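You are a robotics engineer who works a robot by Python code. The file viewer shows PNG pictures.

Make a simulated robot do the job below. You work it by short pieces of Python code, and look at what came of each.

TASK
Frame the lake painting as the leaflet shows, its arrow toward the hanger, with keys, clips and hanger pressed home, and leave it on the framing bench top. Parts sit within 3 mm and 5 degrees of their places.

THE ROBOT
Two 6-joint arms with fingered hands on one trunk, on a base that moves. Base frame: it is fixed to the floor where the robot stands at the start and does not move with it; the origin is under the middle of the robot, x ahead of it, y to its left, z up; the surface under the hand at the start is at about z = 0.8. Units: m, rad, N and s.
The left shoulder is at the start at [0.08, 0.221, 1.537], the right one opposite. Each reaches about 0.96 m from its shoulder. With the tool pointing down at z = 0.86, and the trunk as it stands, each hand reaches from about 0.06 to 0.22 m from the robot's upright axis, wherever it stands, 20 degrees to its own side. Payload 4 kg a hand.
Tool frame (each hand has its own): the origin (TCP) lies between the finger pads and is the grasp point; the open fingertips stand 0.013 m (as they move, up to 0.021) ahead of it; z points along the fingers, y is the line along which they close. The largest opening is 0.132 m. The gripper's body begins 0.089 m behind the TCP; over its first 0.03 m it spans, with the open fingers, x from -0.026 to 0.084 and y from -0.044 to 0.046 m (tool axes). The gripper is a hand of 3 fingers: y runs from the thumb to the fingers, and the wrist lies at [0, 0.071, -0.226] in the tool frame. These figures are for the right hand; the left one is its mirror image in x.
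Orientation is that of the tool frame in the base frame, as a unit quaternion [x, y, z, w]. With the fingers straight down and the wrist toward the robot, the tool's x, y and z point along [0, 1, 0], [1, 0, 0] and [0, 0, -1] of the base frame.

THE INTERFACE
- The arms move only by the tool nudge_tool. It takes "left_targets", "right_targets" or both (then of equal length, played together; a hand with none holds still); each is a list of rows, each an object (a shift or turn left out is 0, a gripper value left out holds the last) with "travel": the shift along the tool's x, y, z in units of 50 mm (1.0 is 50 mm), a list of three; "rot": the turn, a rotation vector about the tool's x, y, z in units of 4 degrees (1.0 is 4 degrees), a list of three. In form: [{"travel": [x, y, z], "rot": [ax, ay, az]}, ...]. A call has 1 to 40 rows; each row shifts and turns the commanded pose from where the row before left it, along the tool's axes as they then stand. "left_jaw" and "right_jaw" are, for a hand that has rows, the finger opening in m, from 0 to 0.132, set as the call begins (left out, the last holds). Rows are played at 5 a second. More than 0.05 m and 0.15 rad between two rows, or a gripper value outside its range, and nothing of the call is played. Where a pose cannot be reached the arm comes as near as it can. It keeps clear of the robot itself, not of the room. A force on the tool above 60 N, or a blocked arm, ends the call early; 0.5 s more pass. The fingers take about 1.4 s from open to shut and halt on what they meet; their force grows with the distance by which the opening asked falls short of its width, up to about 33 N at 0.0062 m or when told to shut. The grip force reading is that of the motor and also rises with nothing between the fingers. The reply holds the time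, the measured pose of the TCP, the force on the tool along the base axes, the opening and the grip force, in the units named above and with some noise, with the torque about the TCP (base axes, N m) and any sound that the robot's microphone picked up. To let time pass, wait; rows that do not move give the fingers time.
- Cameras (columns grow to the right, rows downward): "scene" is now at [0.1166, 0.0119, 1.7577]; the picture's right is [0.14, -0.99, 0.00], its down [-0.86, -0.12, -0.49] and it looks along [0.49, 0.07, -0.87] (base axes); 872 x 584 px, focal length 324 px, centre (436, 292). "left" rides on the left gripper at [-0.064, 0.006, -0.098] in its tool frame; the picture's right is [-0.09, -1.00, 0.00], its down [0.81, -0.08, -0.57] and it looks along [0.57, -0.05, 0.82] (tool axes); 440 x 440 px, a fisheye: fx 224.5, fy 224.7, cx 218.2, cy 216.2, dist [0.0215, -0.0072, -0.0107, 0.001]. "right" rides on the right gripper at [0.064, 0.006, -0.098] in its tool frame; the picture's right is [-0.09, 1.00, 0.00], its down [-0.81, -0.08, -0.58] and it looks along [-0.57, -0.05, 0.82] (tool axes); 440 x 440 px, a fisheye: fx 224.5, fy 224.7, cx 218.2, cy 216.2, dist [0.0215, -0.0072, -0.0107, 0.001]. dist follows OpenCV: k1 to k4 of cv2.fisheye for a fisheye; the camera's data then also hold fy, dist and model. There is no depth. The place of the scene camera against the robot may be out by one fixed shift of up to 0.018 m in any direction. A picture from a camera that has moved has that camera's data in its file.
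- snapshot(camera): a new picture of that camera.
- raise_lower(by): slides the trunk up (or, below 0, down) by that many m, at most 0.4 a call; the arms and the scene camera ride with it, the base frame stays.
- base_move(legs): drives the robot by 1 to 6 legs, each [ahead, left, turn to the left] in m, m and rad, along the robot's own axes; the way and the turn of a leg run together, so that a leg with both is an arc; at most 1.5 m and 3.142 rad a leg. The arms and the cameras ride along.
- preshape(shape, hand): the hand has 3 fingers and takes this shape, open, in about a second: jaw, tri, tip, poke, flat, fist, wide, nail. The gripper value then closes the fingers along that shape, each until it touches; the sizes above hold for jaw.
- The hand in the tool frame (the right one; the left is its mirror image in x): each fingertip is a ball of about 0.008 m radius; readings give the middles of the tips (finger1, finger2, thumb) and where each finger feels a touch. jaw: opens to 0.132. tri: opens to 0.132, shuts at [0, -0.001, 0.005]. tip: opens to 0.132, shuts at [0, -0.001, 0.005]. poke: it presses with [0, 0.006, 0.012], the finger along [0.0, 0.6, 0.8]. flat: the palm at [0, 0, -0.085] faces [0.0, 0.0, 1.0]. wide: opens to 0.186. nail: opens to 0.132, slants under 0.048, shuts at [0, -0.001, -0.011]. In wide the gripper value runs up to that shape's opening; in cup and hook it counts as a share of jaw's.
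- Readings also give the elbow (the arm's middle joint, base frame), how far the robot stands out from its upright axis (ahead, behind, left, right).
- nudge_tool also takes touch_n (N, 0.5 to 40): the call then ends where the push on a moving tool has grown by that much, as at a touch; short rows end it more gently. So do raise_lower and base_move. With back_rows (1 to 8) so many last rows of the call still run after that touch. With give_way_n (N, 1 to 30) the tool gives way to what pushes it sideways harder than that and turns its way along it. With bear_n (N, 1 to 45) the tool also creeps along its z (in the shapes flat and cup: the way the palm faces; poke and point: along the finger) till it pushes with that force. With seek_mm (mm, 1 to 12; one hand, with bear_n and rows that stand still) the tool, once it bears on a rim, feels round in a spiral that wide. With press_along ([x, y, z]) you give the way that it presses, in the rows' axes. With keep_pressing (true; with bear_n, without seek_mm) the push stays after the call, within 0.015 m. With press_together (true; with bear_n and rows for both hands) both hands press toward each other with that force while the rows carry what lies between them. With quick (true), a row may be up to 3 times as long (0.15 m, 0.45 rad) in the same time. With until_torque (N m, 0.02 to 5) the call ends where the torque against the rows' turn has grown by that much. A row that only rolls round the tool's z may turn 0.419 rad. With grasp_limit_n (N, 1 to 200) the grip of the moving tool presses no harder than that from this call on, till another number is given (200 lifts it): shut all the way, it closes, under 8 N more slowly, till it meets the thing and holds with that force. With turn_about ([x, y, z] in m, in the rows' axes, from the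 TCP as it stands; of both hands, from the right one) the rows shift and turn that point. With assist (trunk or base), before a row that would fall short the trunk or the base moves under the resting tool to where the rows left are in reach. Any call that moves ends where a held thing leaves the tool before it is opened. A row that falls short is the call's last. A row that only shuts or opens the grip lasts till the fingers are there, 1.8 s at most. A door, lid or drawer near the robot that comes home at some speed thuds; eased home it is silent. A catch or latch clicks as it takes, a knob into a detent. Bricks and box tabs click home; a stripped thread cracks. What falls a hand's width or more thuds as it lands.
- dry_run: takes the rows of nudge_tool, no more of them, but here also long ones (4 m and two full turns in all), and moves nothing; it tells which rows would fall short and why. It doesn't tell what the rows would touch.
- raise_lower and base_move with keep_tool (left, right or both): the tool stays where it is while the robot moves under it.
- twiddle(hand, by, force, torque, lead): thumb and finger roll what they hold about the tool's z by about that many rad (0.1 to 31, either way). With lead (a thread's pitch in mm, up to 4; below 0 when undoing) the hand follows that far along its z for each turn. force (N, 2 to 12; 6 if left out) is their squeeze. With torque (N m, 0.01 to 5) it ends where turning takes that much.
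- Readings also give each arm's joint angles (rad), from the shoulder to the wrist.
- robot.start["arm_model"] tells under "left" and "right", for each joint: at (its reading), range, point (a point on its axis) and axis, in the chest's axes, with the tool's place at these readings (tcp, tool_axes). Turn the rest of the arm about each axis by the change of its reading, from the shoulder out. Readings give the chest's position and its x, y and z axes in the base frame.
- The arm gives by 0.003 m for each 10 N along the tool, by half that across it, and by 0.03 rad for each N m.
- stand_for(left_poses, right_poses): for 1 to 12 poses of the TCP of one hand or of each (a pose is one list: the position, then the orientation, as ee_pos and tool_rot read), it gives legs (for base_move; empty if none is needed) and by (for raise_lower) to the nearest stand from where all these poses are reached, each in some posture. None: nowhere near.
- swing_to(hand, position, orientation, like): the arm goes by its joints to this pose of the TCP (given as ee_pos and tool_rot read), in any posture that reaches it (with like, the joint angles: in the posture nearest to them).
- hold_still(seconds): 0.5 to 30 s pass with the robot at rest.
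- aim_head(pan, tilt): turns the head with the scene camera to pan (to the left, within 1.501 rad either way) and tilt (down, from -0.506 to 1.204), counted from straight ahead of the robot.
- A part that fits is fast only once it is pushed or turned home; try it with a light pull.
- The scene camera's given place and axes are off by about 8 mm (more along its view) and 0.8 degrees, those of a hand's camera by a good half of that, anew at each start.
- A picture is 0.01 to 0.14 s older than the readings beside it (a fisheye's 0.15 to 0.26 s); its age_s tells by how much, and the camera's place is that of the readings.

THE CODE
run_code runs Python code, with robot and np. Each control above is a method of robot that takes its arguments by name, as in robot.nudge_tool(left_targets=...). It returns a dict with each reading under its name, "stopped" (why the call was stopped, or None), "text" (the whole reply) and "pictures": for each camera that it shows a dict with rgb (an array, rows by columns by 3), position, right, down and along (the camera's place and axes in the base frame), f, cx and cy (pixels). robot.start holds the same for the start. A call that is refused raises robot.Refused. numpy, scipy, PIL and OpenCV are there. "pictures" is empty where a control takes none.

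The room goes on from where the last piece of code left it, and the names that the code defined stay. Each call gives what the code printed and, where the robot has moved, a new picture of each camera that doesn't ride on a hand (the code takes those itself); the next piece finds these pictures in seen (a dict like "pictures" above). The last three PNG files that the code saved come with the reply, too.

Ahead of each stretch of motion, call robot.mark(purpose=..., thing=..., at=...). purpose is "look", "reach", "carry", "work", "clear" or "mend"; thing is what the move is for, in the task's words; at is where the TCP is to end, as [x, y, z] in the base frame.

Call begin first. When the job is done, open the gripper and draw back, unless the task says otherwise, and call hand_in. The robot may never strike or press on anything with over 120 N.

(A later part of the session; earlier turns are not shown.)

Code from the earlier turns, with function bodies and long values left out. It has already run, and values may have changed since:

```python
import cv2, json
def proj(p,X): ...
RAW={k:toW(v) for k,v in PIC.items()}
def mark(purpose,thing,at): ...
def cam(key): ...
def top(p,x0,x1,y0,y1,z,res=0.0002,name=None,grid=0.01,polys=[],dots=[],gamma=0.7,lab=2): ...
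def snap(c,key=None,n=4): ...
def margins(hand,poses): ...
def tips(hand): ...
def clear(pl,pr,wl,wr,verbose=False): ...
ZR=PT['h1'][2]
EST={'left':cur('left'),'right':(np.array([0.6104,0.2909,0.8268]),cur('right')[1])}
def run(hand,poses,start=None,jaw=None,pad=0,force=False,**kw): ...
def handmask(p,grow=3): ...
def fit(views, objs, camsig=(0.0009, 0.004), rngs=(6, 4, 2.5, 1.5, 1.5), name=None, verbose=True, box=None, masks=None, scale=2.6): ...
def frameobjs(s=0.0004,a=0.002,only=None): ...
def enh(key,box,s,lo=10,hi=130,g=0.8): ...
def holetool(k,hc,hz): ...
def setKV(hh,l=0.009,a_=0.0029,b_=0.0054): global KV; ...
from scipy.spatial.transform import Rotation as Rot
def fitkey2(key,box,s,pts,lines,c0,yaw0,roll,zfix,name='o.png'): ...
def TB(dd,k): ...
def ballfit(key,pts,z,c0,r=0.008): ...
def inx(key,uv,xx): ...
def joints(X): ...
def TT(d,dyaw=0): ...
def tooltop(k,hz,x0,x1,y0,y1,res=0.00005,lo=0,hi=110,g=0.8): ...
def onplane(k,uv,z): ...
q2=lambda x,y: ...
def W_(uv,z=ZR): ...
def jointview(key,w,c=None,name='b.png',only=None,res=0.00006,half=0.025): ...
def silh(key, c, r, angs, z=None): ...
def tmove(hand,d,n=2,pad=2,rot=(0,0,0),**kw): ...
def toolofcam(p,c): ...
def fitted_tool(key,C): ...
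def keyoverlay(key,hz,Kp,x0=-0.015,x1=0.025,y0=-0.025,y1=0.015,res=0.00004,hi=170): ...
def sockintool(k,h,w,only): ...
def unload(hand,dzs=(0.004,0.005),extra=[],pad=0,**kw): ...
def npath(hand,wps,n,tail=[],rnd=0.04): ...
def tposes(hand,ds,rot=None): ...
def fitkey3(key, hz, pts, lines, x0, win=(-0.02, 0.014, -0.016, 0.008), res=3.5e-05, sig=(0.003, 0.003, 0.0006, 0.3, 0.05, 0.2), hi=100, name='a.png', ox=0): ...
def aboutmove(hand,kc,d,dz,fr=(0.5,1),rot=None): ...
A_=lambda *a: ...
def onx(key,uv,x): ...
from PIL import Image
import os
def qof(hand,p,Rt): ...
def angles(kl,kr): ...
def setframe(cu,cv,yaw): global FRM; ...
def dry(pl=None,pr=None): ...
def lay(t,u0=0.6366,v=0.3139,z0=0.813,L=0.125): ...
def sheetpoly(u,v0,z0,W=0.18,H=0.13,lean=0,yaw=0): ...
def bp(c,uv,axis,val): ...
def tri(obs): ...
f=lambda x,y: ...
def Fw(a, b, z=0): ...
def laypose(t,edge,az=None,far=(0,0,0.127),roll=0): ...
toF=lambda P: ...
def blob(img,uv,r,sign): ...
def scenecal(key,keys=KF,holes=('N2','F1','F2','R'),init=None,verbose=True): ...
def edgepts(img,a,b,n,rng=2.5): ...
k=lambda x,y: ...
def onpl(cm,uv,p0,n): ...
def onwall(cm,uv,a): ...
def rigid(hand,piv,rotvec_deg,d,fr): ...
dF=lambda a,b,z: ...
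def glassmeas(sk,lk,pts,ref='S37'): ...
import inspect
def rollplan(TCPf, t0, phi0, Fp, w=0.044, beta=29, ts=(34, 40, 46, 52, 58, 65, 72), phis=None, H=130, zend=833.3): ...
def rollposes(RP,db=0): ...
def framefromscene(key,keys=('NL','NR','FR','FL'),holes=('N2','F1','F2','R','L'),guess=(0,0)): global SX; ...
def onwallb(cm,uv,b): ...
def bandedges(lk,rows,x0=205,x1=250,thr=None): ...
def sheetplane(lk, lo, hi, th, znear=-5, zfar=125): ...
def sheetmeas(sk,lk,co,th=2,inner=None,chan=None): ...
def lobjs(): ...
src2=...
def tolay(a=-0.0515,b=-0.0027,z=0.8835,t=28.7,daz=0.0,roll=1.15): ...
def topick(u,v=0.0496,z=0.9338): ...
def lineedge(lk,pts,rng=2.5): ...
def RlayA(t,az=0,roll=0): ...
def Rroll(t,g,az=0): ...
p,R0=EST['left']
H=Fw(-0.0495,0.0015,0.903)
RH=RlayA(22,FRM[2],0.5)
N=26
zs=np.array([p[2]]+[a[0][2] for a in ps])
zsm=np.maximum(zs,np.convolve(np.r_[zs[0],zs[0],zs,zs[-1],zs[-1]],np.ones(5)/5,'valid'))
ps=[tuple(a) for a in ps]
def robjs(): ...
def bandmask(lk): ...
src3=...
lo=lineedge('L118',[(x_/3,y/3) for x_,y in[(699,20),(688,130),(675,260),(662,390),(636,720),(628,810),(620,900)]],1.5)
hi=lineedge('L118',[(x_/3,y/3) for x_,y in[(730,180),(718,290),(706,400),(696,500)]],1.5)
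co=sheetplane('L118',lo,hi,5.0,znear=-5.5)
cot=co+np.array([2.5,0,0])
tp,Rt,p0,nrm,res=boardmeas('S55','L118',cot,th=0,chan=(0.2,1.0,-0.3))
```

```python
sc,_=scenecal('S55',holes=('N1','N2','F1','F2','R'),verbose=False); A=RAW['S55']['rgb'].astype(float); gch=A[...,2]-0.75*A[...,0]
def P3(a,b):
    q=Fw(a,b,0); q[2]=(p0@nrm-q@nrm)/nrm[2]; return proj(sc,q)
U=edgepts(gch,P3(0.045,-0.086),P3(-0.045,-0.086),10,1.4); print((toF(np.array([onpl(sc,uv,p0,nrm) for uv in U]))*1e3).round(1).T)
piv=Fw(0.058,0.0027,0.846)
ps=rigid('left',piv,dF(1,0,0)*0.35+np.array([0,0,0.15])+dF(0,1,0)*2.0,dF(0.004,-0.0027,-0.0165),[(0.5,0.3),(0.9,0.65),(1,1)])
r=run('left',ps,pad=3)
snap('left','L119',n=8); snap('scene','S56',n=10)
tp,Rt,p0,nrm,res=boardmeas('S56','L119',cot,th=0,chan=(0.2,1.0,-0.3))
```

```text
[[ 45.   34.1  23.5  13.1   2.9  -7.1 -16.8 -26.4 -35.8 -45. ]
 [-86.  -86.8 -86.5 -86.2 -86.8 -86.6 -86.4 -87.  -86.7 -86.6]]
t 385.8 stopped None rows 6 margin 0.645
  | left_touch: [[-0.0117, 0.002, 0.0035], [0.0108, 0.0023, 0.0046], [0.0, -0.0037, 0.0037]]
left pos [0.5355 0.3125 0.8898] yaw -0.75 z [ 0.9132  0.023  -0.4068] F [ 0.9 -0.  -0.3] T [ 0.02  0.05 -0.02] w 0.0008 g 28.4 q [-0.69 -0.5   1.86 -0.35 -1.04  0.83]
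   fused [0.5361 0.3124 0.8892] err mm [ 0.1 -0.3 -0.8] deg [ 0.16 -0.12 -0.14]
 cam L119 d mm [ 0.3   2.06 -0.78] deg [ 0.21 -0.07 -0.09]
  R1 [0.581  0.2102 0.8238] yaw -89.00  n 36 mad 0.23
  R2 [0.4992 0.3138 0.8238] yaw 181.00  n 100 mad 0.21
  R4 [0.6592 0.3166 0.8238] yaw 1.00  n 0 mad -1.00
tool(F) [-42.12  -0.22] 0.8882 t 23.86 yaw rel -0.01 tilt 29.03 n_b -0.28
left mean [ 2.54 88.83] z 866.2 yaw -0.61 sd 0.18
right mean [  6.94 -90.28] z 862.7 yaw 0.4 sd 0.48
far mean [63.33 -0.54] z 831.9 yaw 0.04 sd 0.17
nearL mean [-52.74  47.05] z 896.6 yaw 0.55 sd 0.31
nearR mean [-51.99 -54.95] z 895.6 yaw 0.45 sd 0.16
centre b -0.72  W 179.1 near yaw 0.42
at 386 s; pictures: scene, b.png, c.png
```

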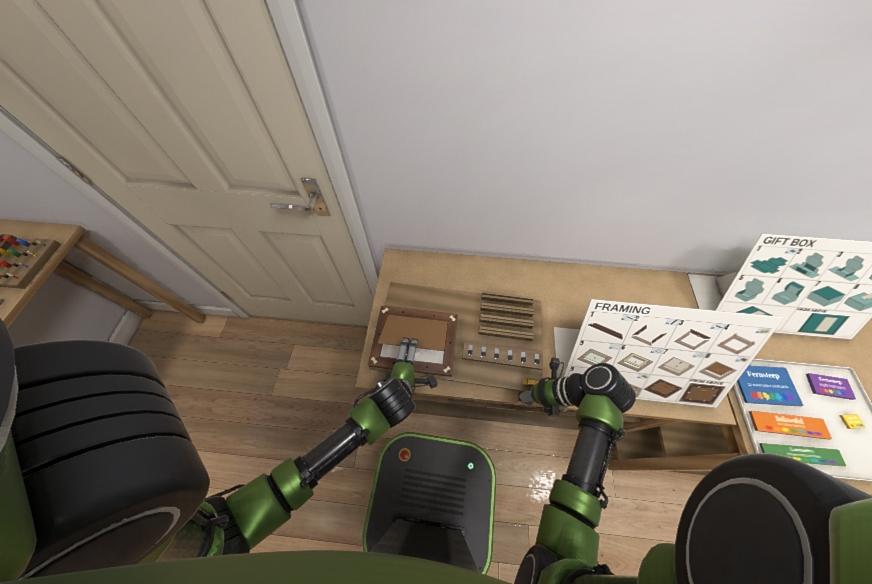

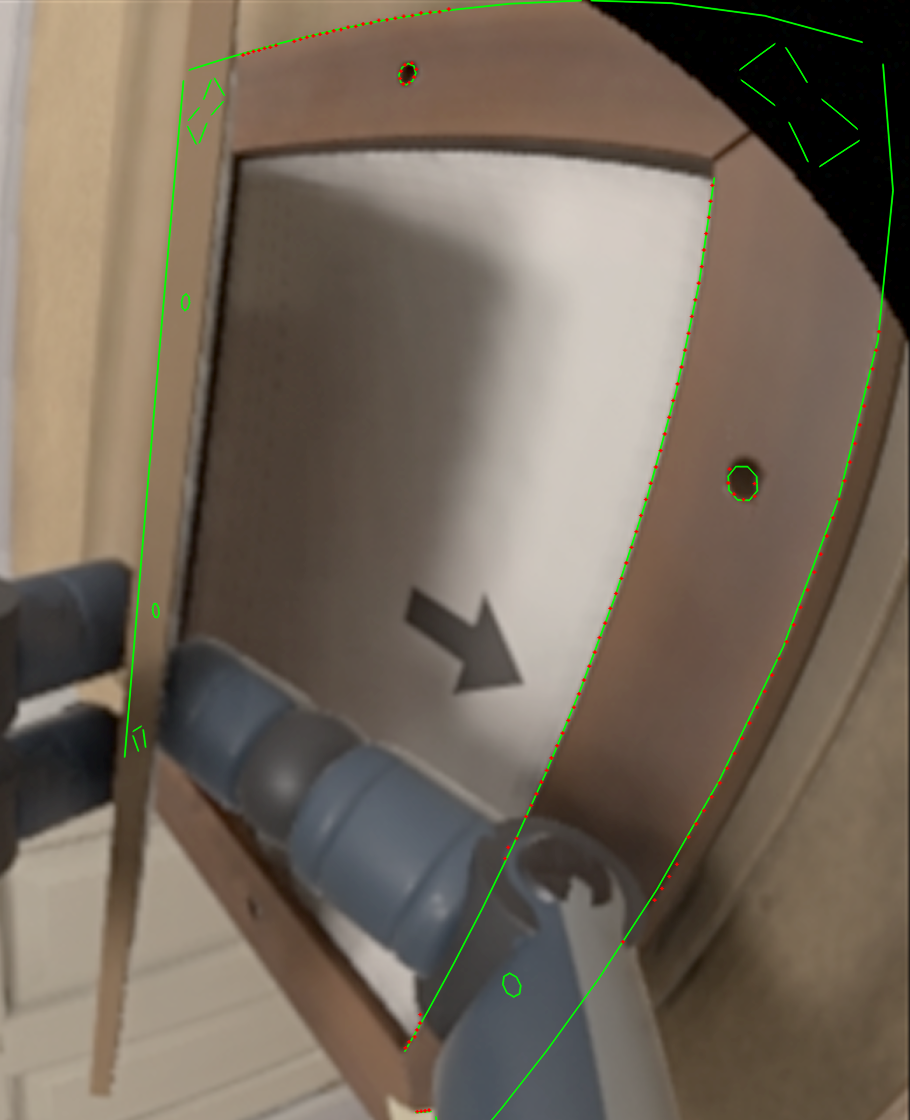

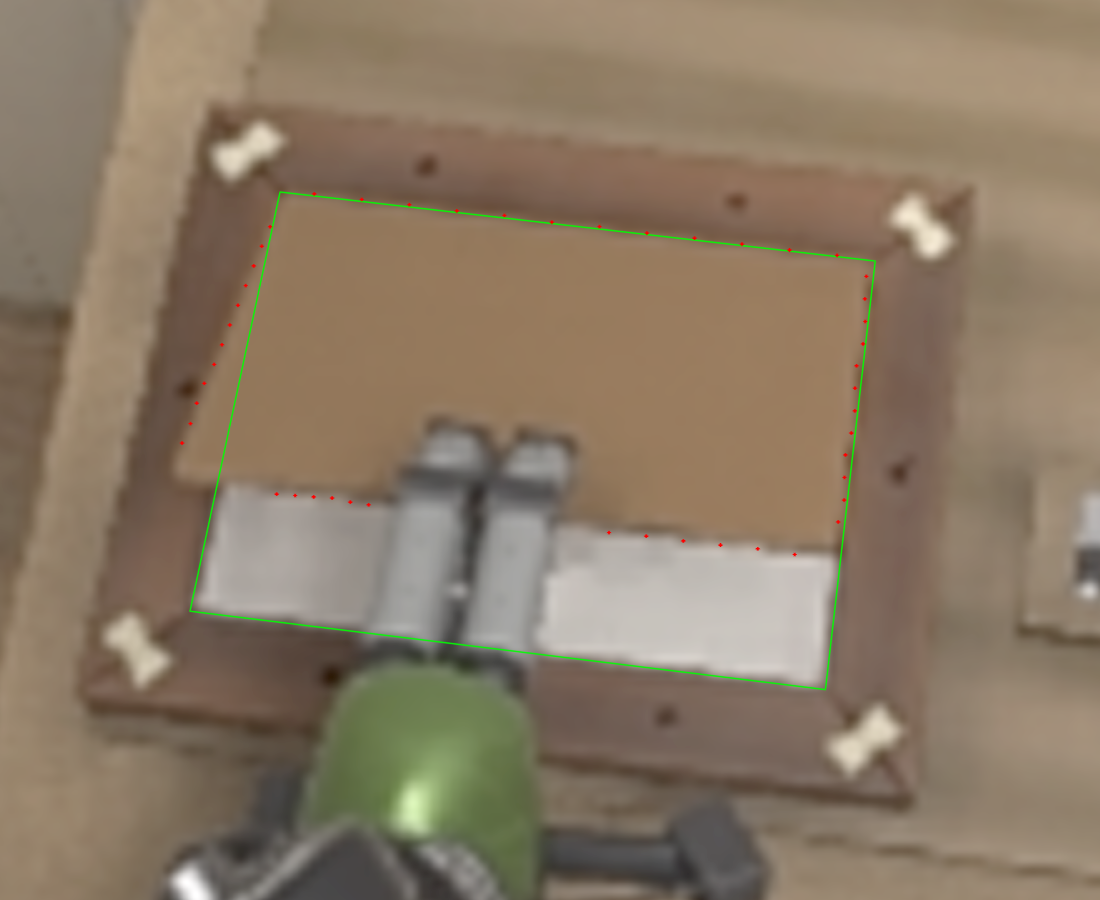

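```python
ps=rigid('left',piv,[0,0,0],dF(0.0013,0.0008,-0.0093),[(0.9,0.15),(1,0.55),(1,1)])
r=run('left',ps,pad=3)
snap('left','L120',n=8); snap('scene','S57',n=10)
tp,Rt,p0,nrm,res=boardmeas('S57','L120',cot,th=0,chan=(0.2,1.0,-0.3)); print(tips('left'))
```

```text
t 387.1 stopped None rows 6 margin 0.668
  | left_touch: [[-0.0124, 0.0021, 0.004], [0.0109, 0.0024, 0.0035], [-0.0003, -0.003, 0.004]]
left pos [0.5366 0.3133 0.8806] yaw -0.68 z [ 0.9145  0.0198 -0.4041] F [-0.9 -0.5  0. ] T [-0.03 -0.03 -0.02] w 0.0008 g 28.5 q [-0.68 -0.49  1.82 -0.35 -1.01  0.84]
   fused [0.5366 0.3128 0.8803] err mm [-0.6 -0.7 -0.3] deg [-0.02 -0.15 -0.09]
 cam L120 d mm [ 1.43  2.48 -0.34] deg [ 0.13  0.03 -0.12]
  R1 [0.581  0.2102 0.8238] yaw -89.00  n 25 mad 0.21
  R2 [0.4992 0.3138 0.8238] yaw 181.00  n 111 mad 0.22
  R4 [0.6592 0.3166 0.8238] yaw 1.00  n 57 mad 0.20
tool(F) [-41.1    0.23] 0.8797 t 23.84 yaw rel -0.06 tilt 29.01 n_b -0.3
left mean [ 3.51 89.06] z 857.8 yaw -0.62 sd 0.24
right mean [  7.97 -90.2 ] z 854.3 yaw -0.02 sd 0.45
far mean [65.74  0.06] z 822.8 yaw 0.24 sd 0.5
nearL mean [-51.84  47.49] z 888.3 yaw 1.2 sd 0.33
nearR mean [-50.99 -54.48] z 887.2 yaw -0.07 sd 0.27
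centre b -0.57  W 179.3 near yaw 0.48
[[-0.0116  0.0069  0.0048]
 [ 0.0124  0.0068  0.0049]
 [-0.0008 -0.0087  0.0022]]
at 387 s; pictures: scene, b.png, c.png
```

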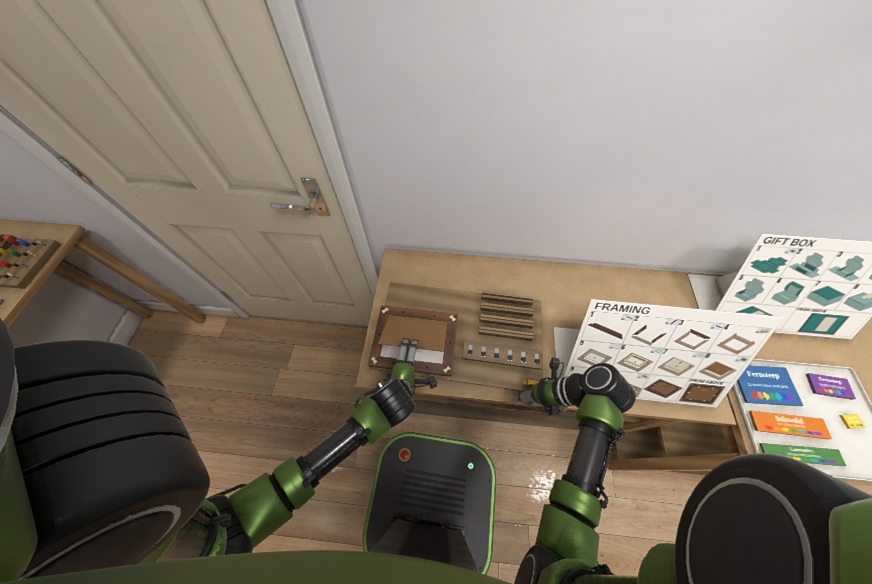

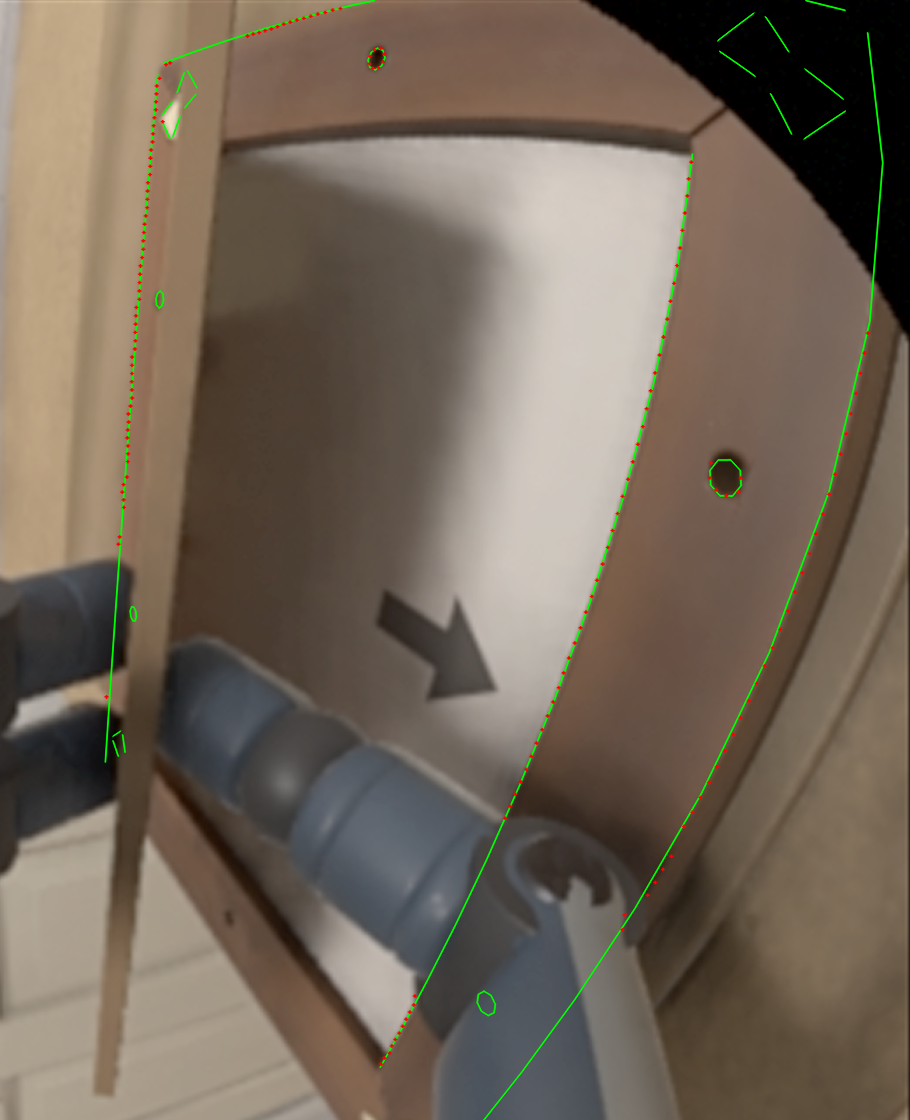

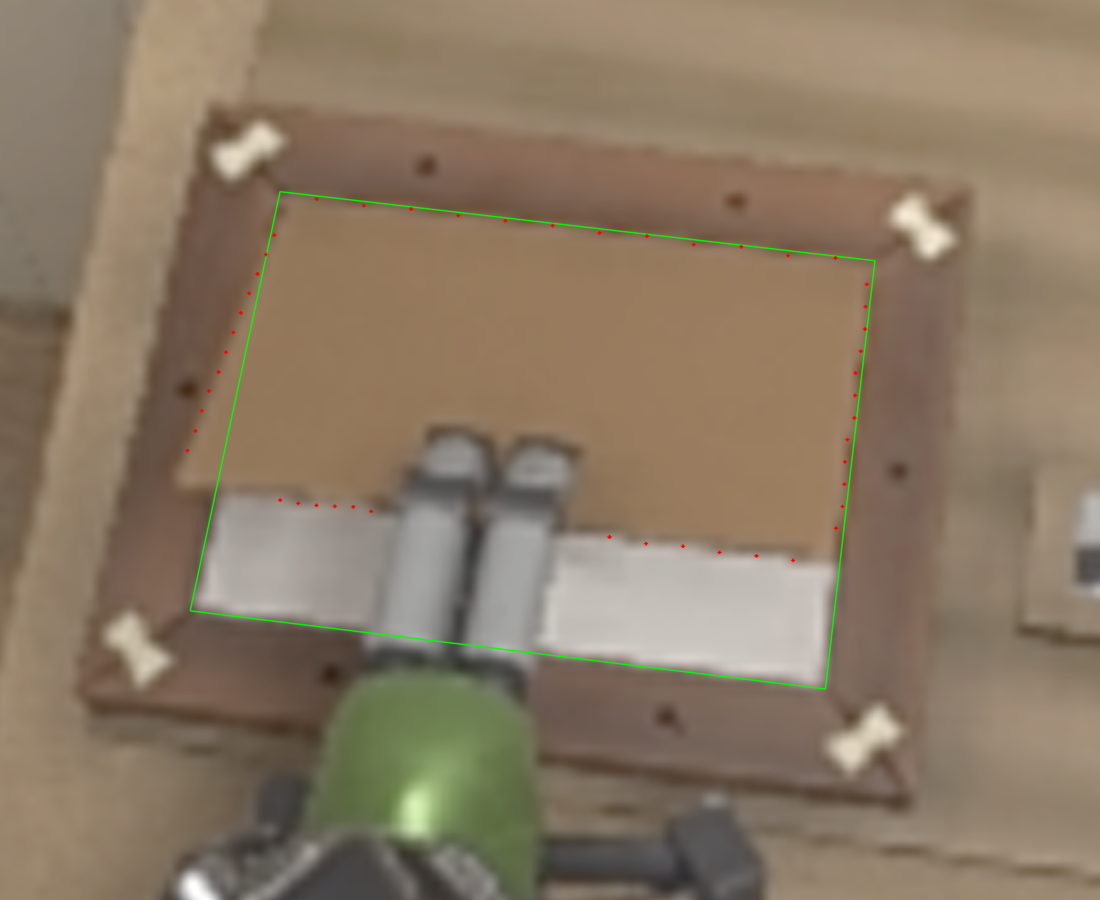

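```python
Image.fromarray(np.hstack([enh('L119',(205,10,265,190),7,10,140),enh('L120',(205,10,265,190),7,10,140),enh('L120',(195,180,255,360),7,10,160)])).save('a.png')
sc=scenecal('S57',holes=('N1','N2','F1','F2','R'),verbose=False)[0]
Image.fromarray(np.vstack([enh('S56',(380,308,455,328),16,50,170),enh('S57',(380,308,455,328),16,50,170)])).save('b.png'); os.remove('c.png')
```

```text
at 387 s; pictures: a.png, b.png
```

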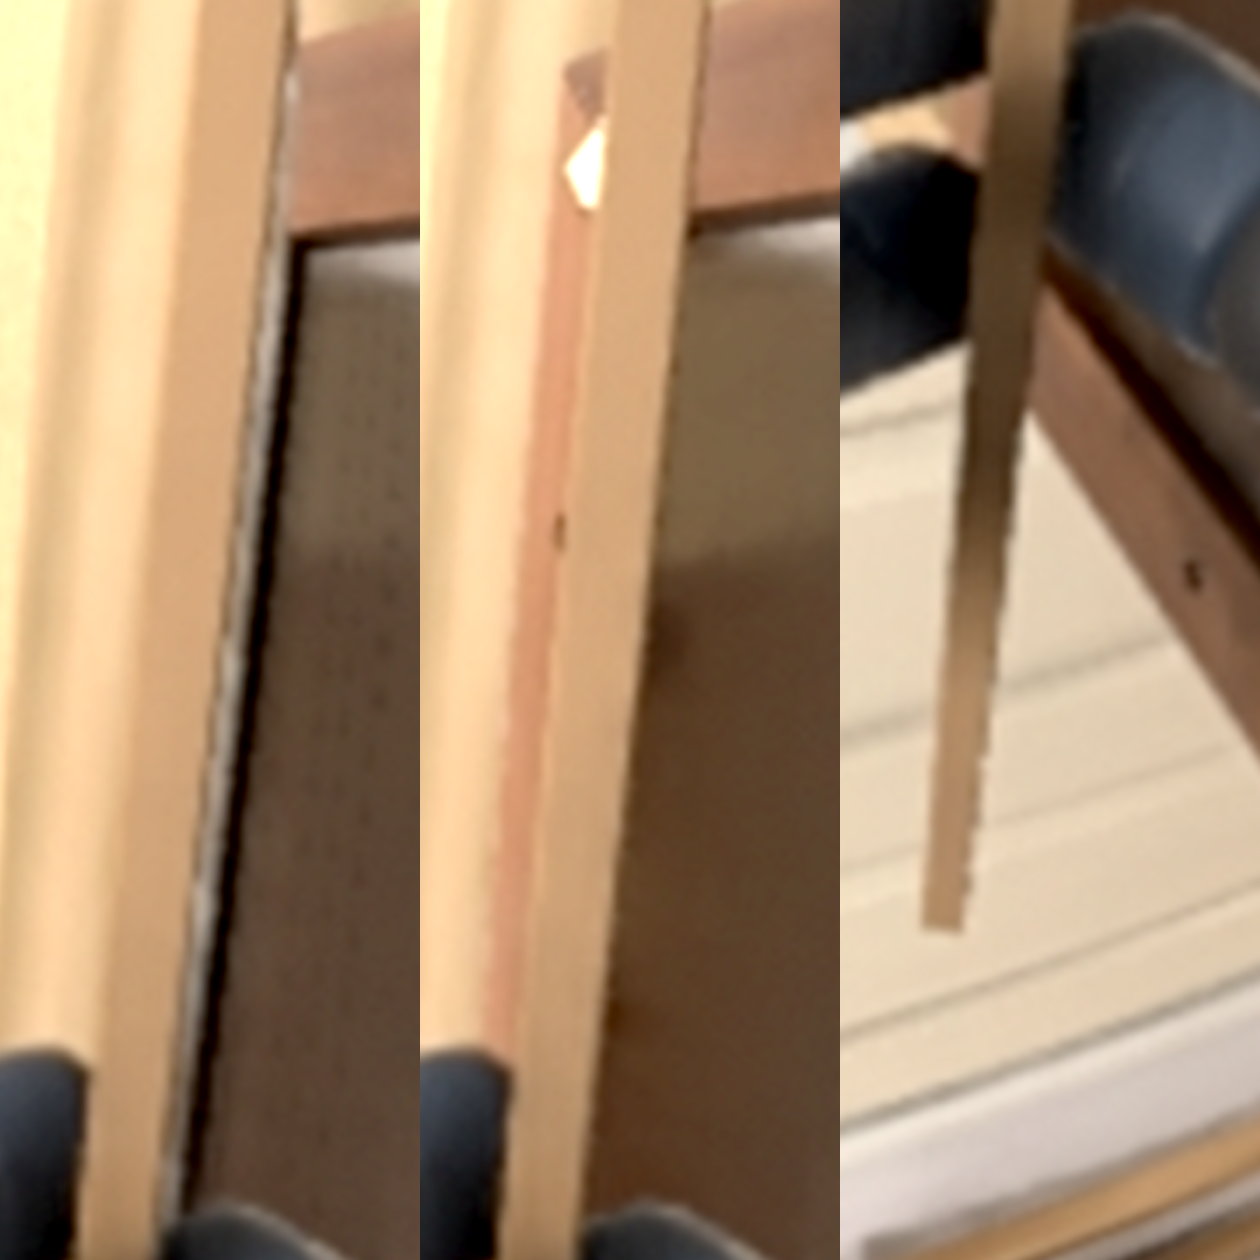

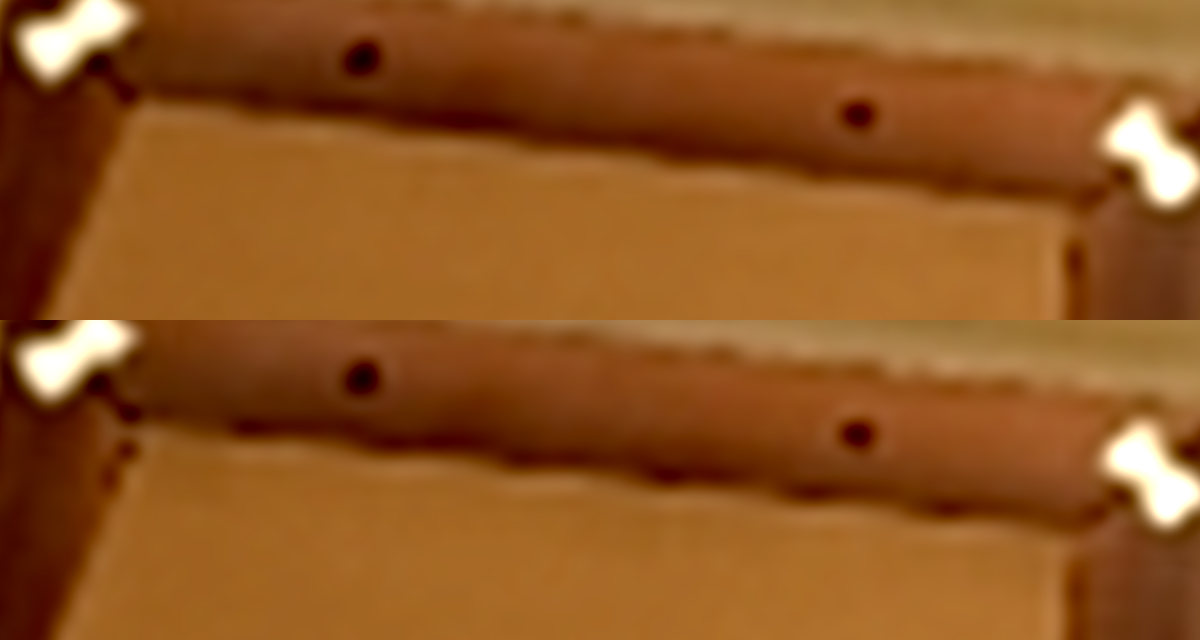

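```python
s4=inspect.getsource(rollplan).replace('def rollplan','def rollplanT').replace('7*y+4.6*z','8.7*y+2.6*z').replace('(t0-42)','(t0-30)').replace('C-(w*500+8)*y-5.3*z','C-(w*500+9)*y-4.1*z').replace('fe+3.2','fe+7.5').replace("-(Th-Fp)@n(f)-10","-(Th-Fp)@n(f)-13"); exec(s4)
p,Rt_=EST['left']; t0=np.degrees(np.arcsin(-Rt_[2,2])); print(t0)
RP=rollplanT((-41.1,879.9),t0,28.5,(62.5,818.7),beta=23,ts=(29,35,41,47,53,59,65),H=128,zend=833.5)
RP=[(da-2.5*(i+1)/len(RP),dz,t) for i,(da,dz,t) in enumerate(RP)]
ps=rollposes(RP); print(margins('left',ps),dry(ps))
```

```text
23.822143893359463
d0 11.053284218022313 d* 6.21134208527272 n 4.109021769042597
t 29 phi 18.7 ball [-53.7 849.6] joint bottom 842.6 thumb gap 40.0 TCP [-42.3 878.7]
t 35 phi 17.4 ball [-55.4 847.4] joint bottom 842.9 thumb gap 38.1 TCP [-40.9 875.1]
t 41 phi 16.2 ball [-57.  844.9] joint bottom 842.8 thumb gap 35.1 TCP [-39.7 871. ]
t 47 phi 14.9 ball [-58.7 841.9] joint bottom 842.1 thumb gap 30.7 TCP [-38.9 866. ]
t 53 phi 13.7 ball [-60.5 839. ] joint bottom 841.5 thumb gap 25.6 TCP [-38.2 860.9]
t 59 phi 12.4 ball [-62.2 836.2] joint bottom 840.8 thumb gap 19.9 TCP [-37.7 855.7]
t 65 phi 11.2 ball [-63.8 833.5] joint bottom 840.0 thumb gap 13.6 TCP [-37.4 850.3]
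(0.198, 0.12) every row is in reach
at 387 s; pictures: scene
```

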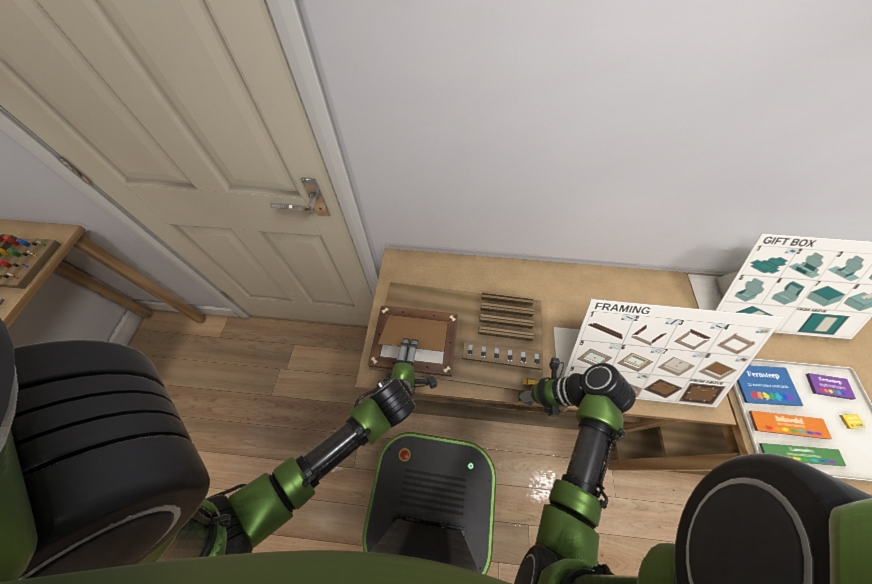

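```python
mark('carry','back board',ps[-1][0])
r=run('left',ps,jaw=0.044,pad=3)
snap('left','L121',n=6); snap('scene','S58',n=8)
Image.fromarray(enh('L121',(0,0,440,440),3,5,200)).save('a.png')
Image.fromarray(enh('S58',(360,295,470,385),11,5,200)).save('b.png')
```

```text
t 389.4 stopped None rows 10 margin 0.198
  | left_touch: [-, -, [0.0004, -0.0325, 0.0143]]
left pos [0.5388 0.3134 0.8493] yaw 0.43 z [ 0.4199  0.0124 -0.9075] F [0.  0.3 0.8] T [-0.03  0.03 -0.01] w 0.0412 g 0.0 q [-0.37 -0.18  1.74  0.09 -1.81  0.39]
   fused [0.5385 0.3131 0.8498] err mm [ 0.2 -0.3 -1.2] deg [-0.06  0.14  0.18]
at 389 s; pictures: scene, a.png, b.png
```

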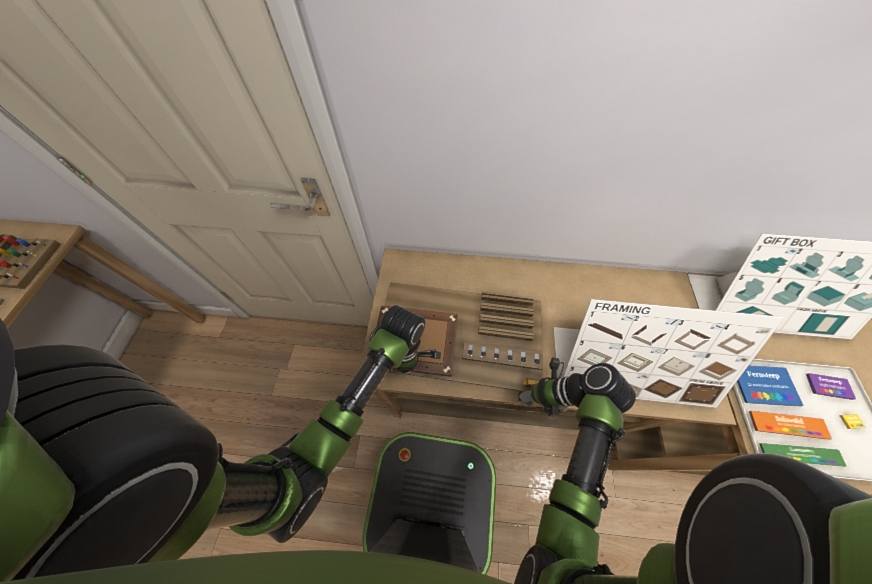

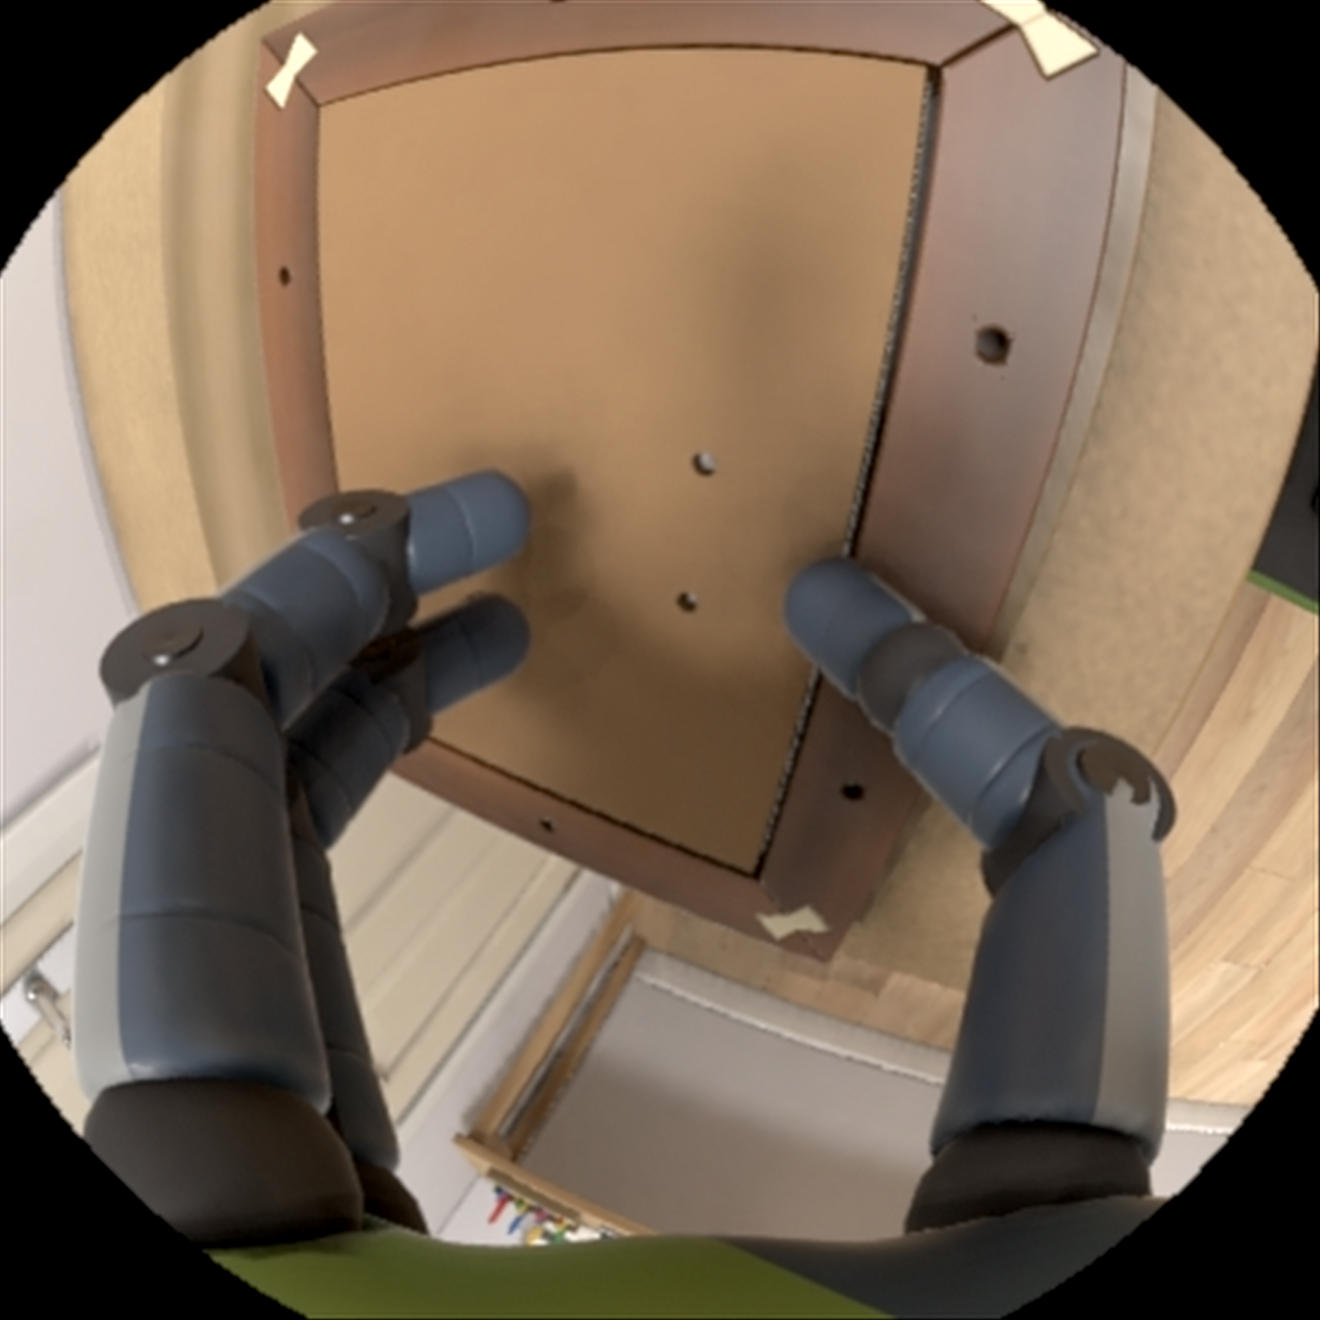

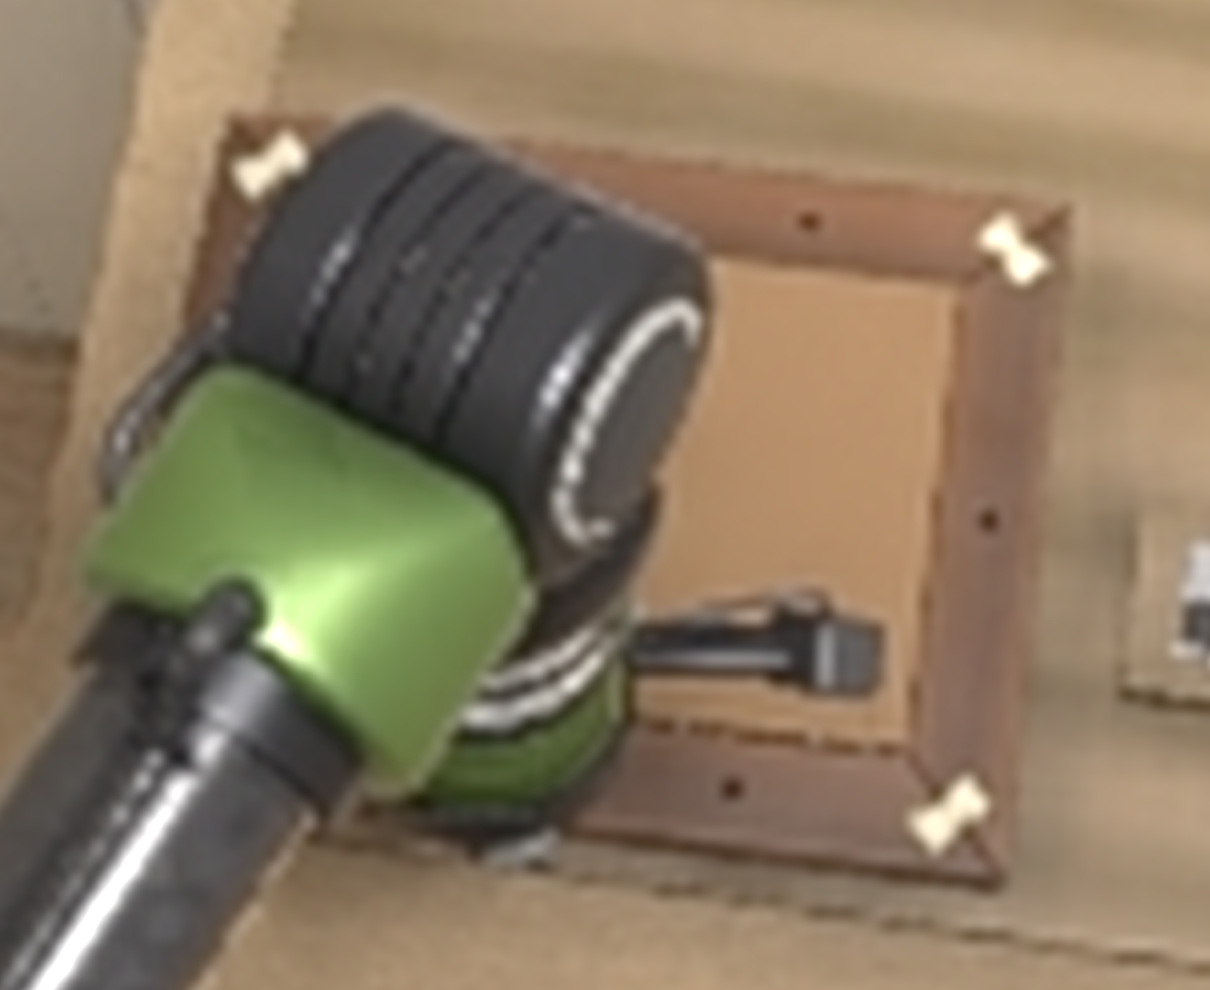

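```python
o=frameobjs(0.0008,0.006)
for k_ in o: o[k_]['segs']=[s for s in o[k_]['segs'] if s[0]!='inner']
Xl,cl,E=fit('L121',o,camsig=(0.0015,0.004),rngs=(5,3,2.9,2,1.5)); c=cl['L121']
joints(Xl)
t=top(c,0.48,0.68,0.19,0.44,ZR,res=0.0002,gamma=0.7,polys=[np.array([Fw(a,b,ZR)[:2] for a,b in[(0.0663,0.0913),(0.0663,-0.0913),(-0.0663,-0.0913),(-0.0663,0.0913)]])]); Image.fromarray(t).save('a.png')
for uv in((704/3,464/3),(687/3,602/3)): print(toF(bp(c,uv,2,ZR))*1e3)
for uv in((925/3,67/3),(753/3,873/3),(320/3,106/3)): print('corner',toF(bp(c,uv,2,ZR))*1e3)
```

```text
cam L121 d mm [ 1.    2.02 -0.9 ] deg [-0.08  0.12 -0.19]
  R1 [0.5808 0.2102 0.8238] yaw -88.83  n 26 mad 0.05
  R2 [0.4989 0.3131 0.8238] yaw 180.99  n 84 mad 0.12
  R3 [0.5777 0.4202 0.8238] yaw 91.44  n 86 mad 0.09
  R4 [0.659  0.3169 0.8238] yaw 0.87  n 81 mad 0.14
NL [0.4984 0.4172] d [0.91 0.26] gap 0.82 slide 0.47 ang 0.45
NR [0.5017 0.2093] d [0.33 0.11] gap 0.17 slide 0.31 ang 0.18
FR [0.6597 0.2128] d [0.09 0.36] gap 0.33 slide 0.19 ang -0.3
FL [0.6566 0.421 ] d [-0.03 -0.52] gap 0.34 slide 0.4 ang -0.56
[-35.8851 -16.4784]
[-35.8308  13.2348]
corner [-63.3534 -90.6492]
corner [-63.986   87.9483]
corner [ 65.2374 -90.4628]
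at 389 s; pictures: a.png
```

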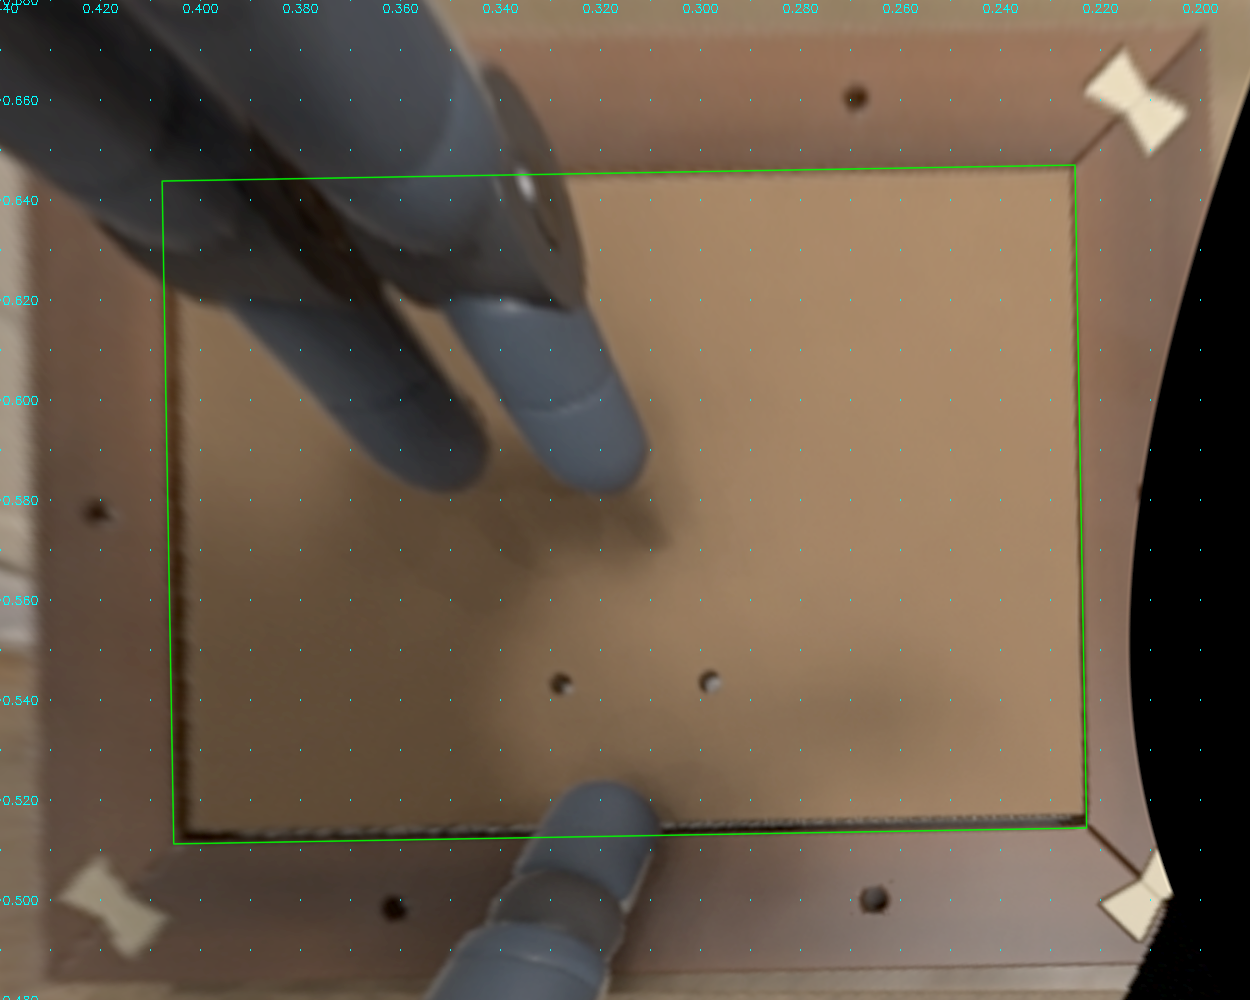

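```python
setframe(0.5791,0.3151,1.1)
def crop3(k_,P,half,s,lo=5,hi=200):
    uv=proj(cam(k_),np.array(P)); x0,y0=uv[0]-half,uv[1]-half
    im=np.ascontiguousarray(enh(k_,(x0,y0,x0+2*half,y0+2*half),s,lo,hi)); cv2.putText(im,k_,(5,20),0,0.7,(0,255,0),2); return im,(x0,y0)
P1=(0.566,0.146,0.821)
ks=['R38','R54','R72','R77','R91','R93','L109','L114']
ims=[crop3(k_,P1,30,7)[0][:420,:420] for k_ in ks]
for k_ in ks: print(k_,cam(k_)['position'].round(3),np.linalg.norm(cam(k_)['position']-P1).round(3))
ims=[cv2.copyMakeBorder(i,0,420-i.shape[0],0,420-i.shape[1],cv2.BORDER_CONSTANT) for i in ims]
Image.fromarray(np.vstack([np.hstack(ims[:4]),np.hstack(ims[4:])])).save('a.png')
```

```text
R38 [0.564 0.105 0.937] 0.123
R54 [0.564 0.143 0.938] 0.117
R72 [0.592 0.051 0.932] 0.148
R77 [0.563 0.026 0.938] 0.167
R91 [0.645 0.221 0.923] 0.149
R93 [0.645 0.216 0.943] 0.162
L109 [0.629 0.107 1.027] 0.219
L114 [0.503 0.371 0.936] 0.26
at 389 s; pictures: a.png
```

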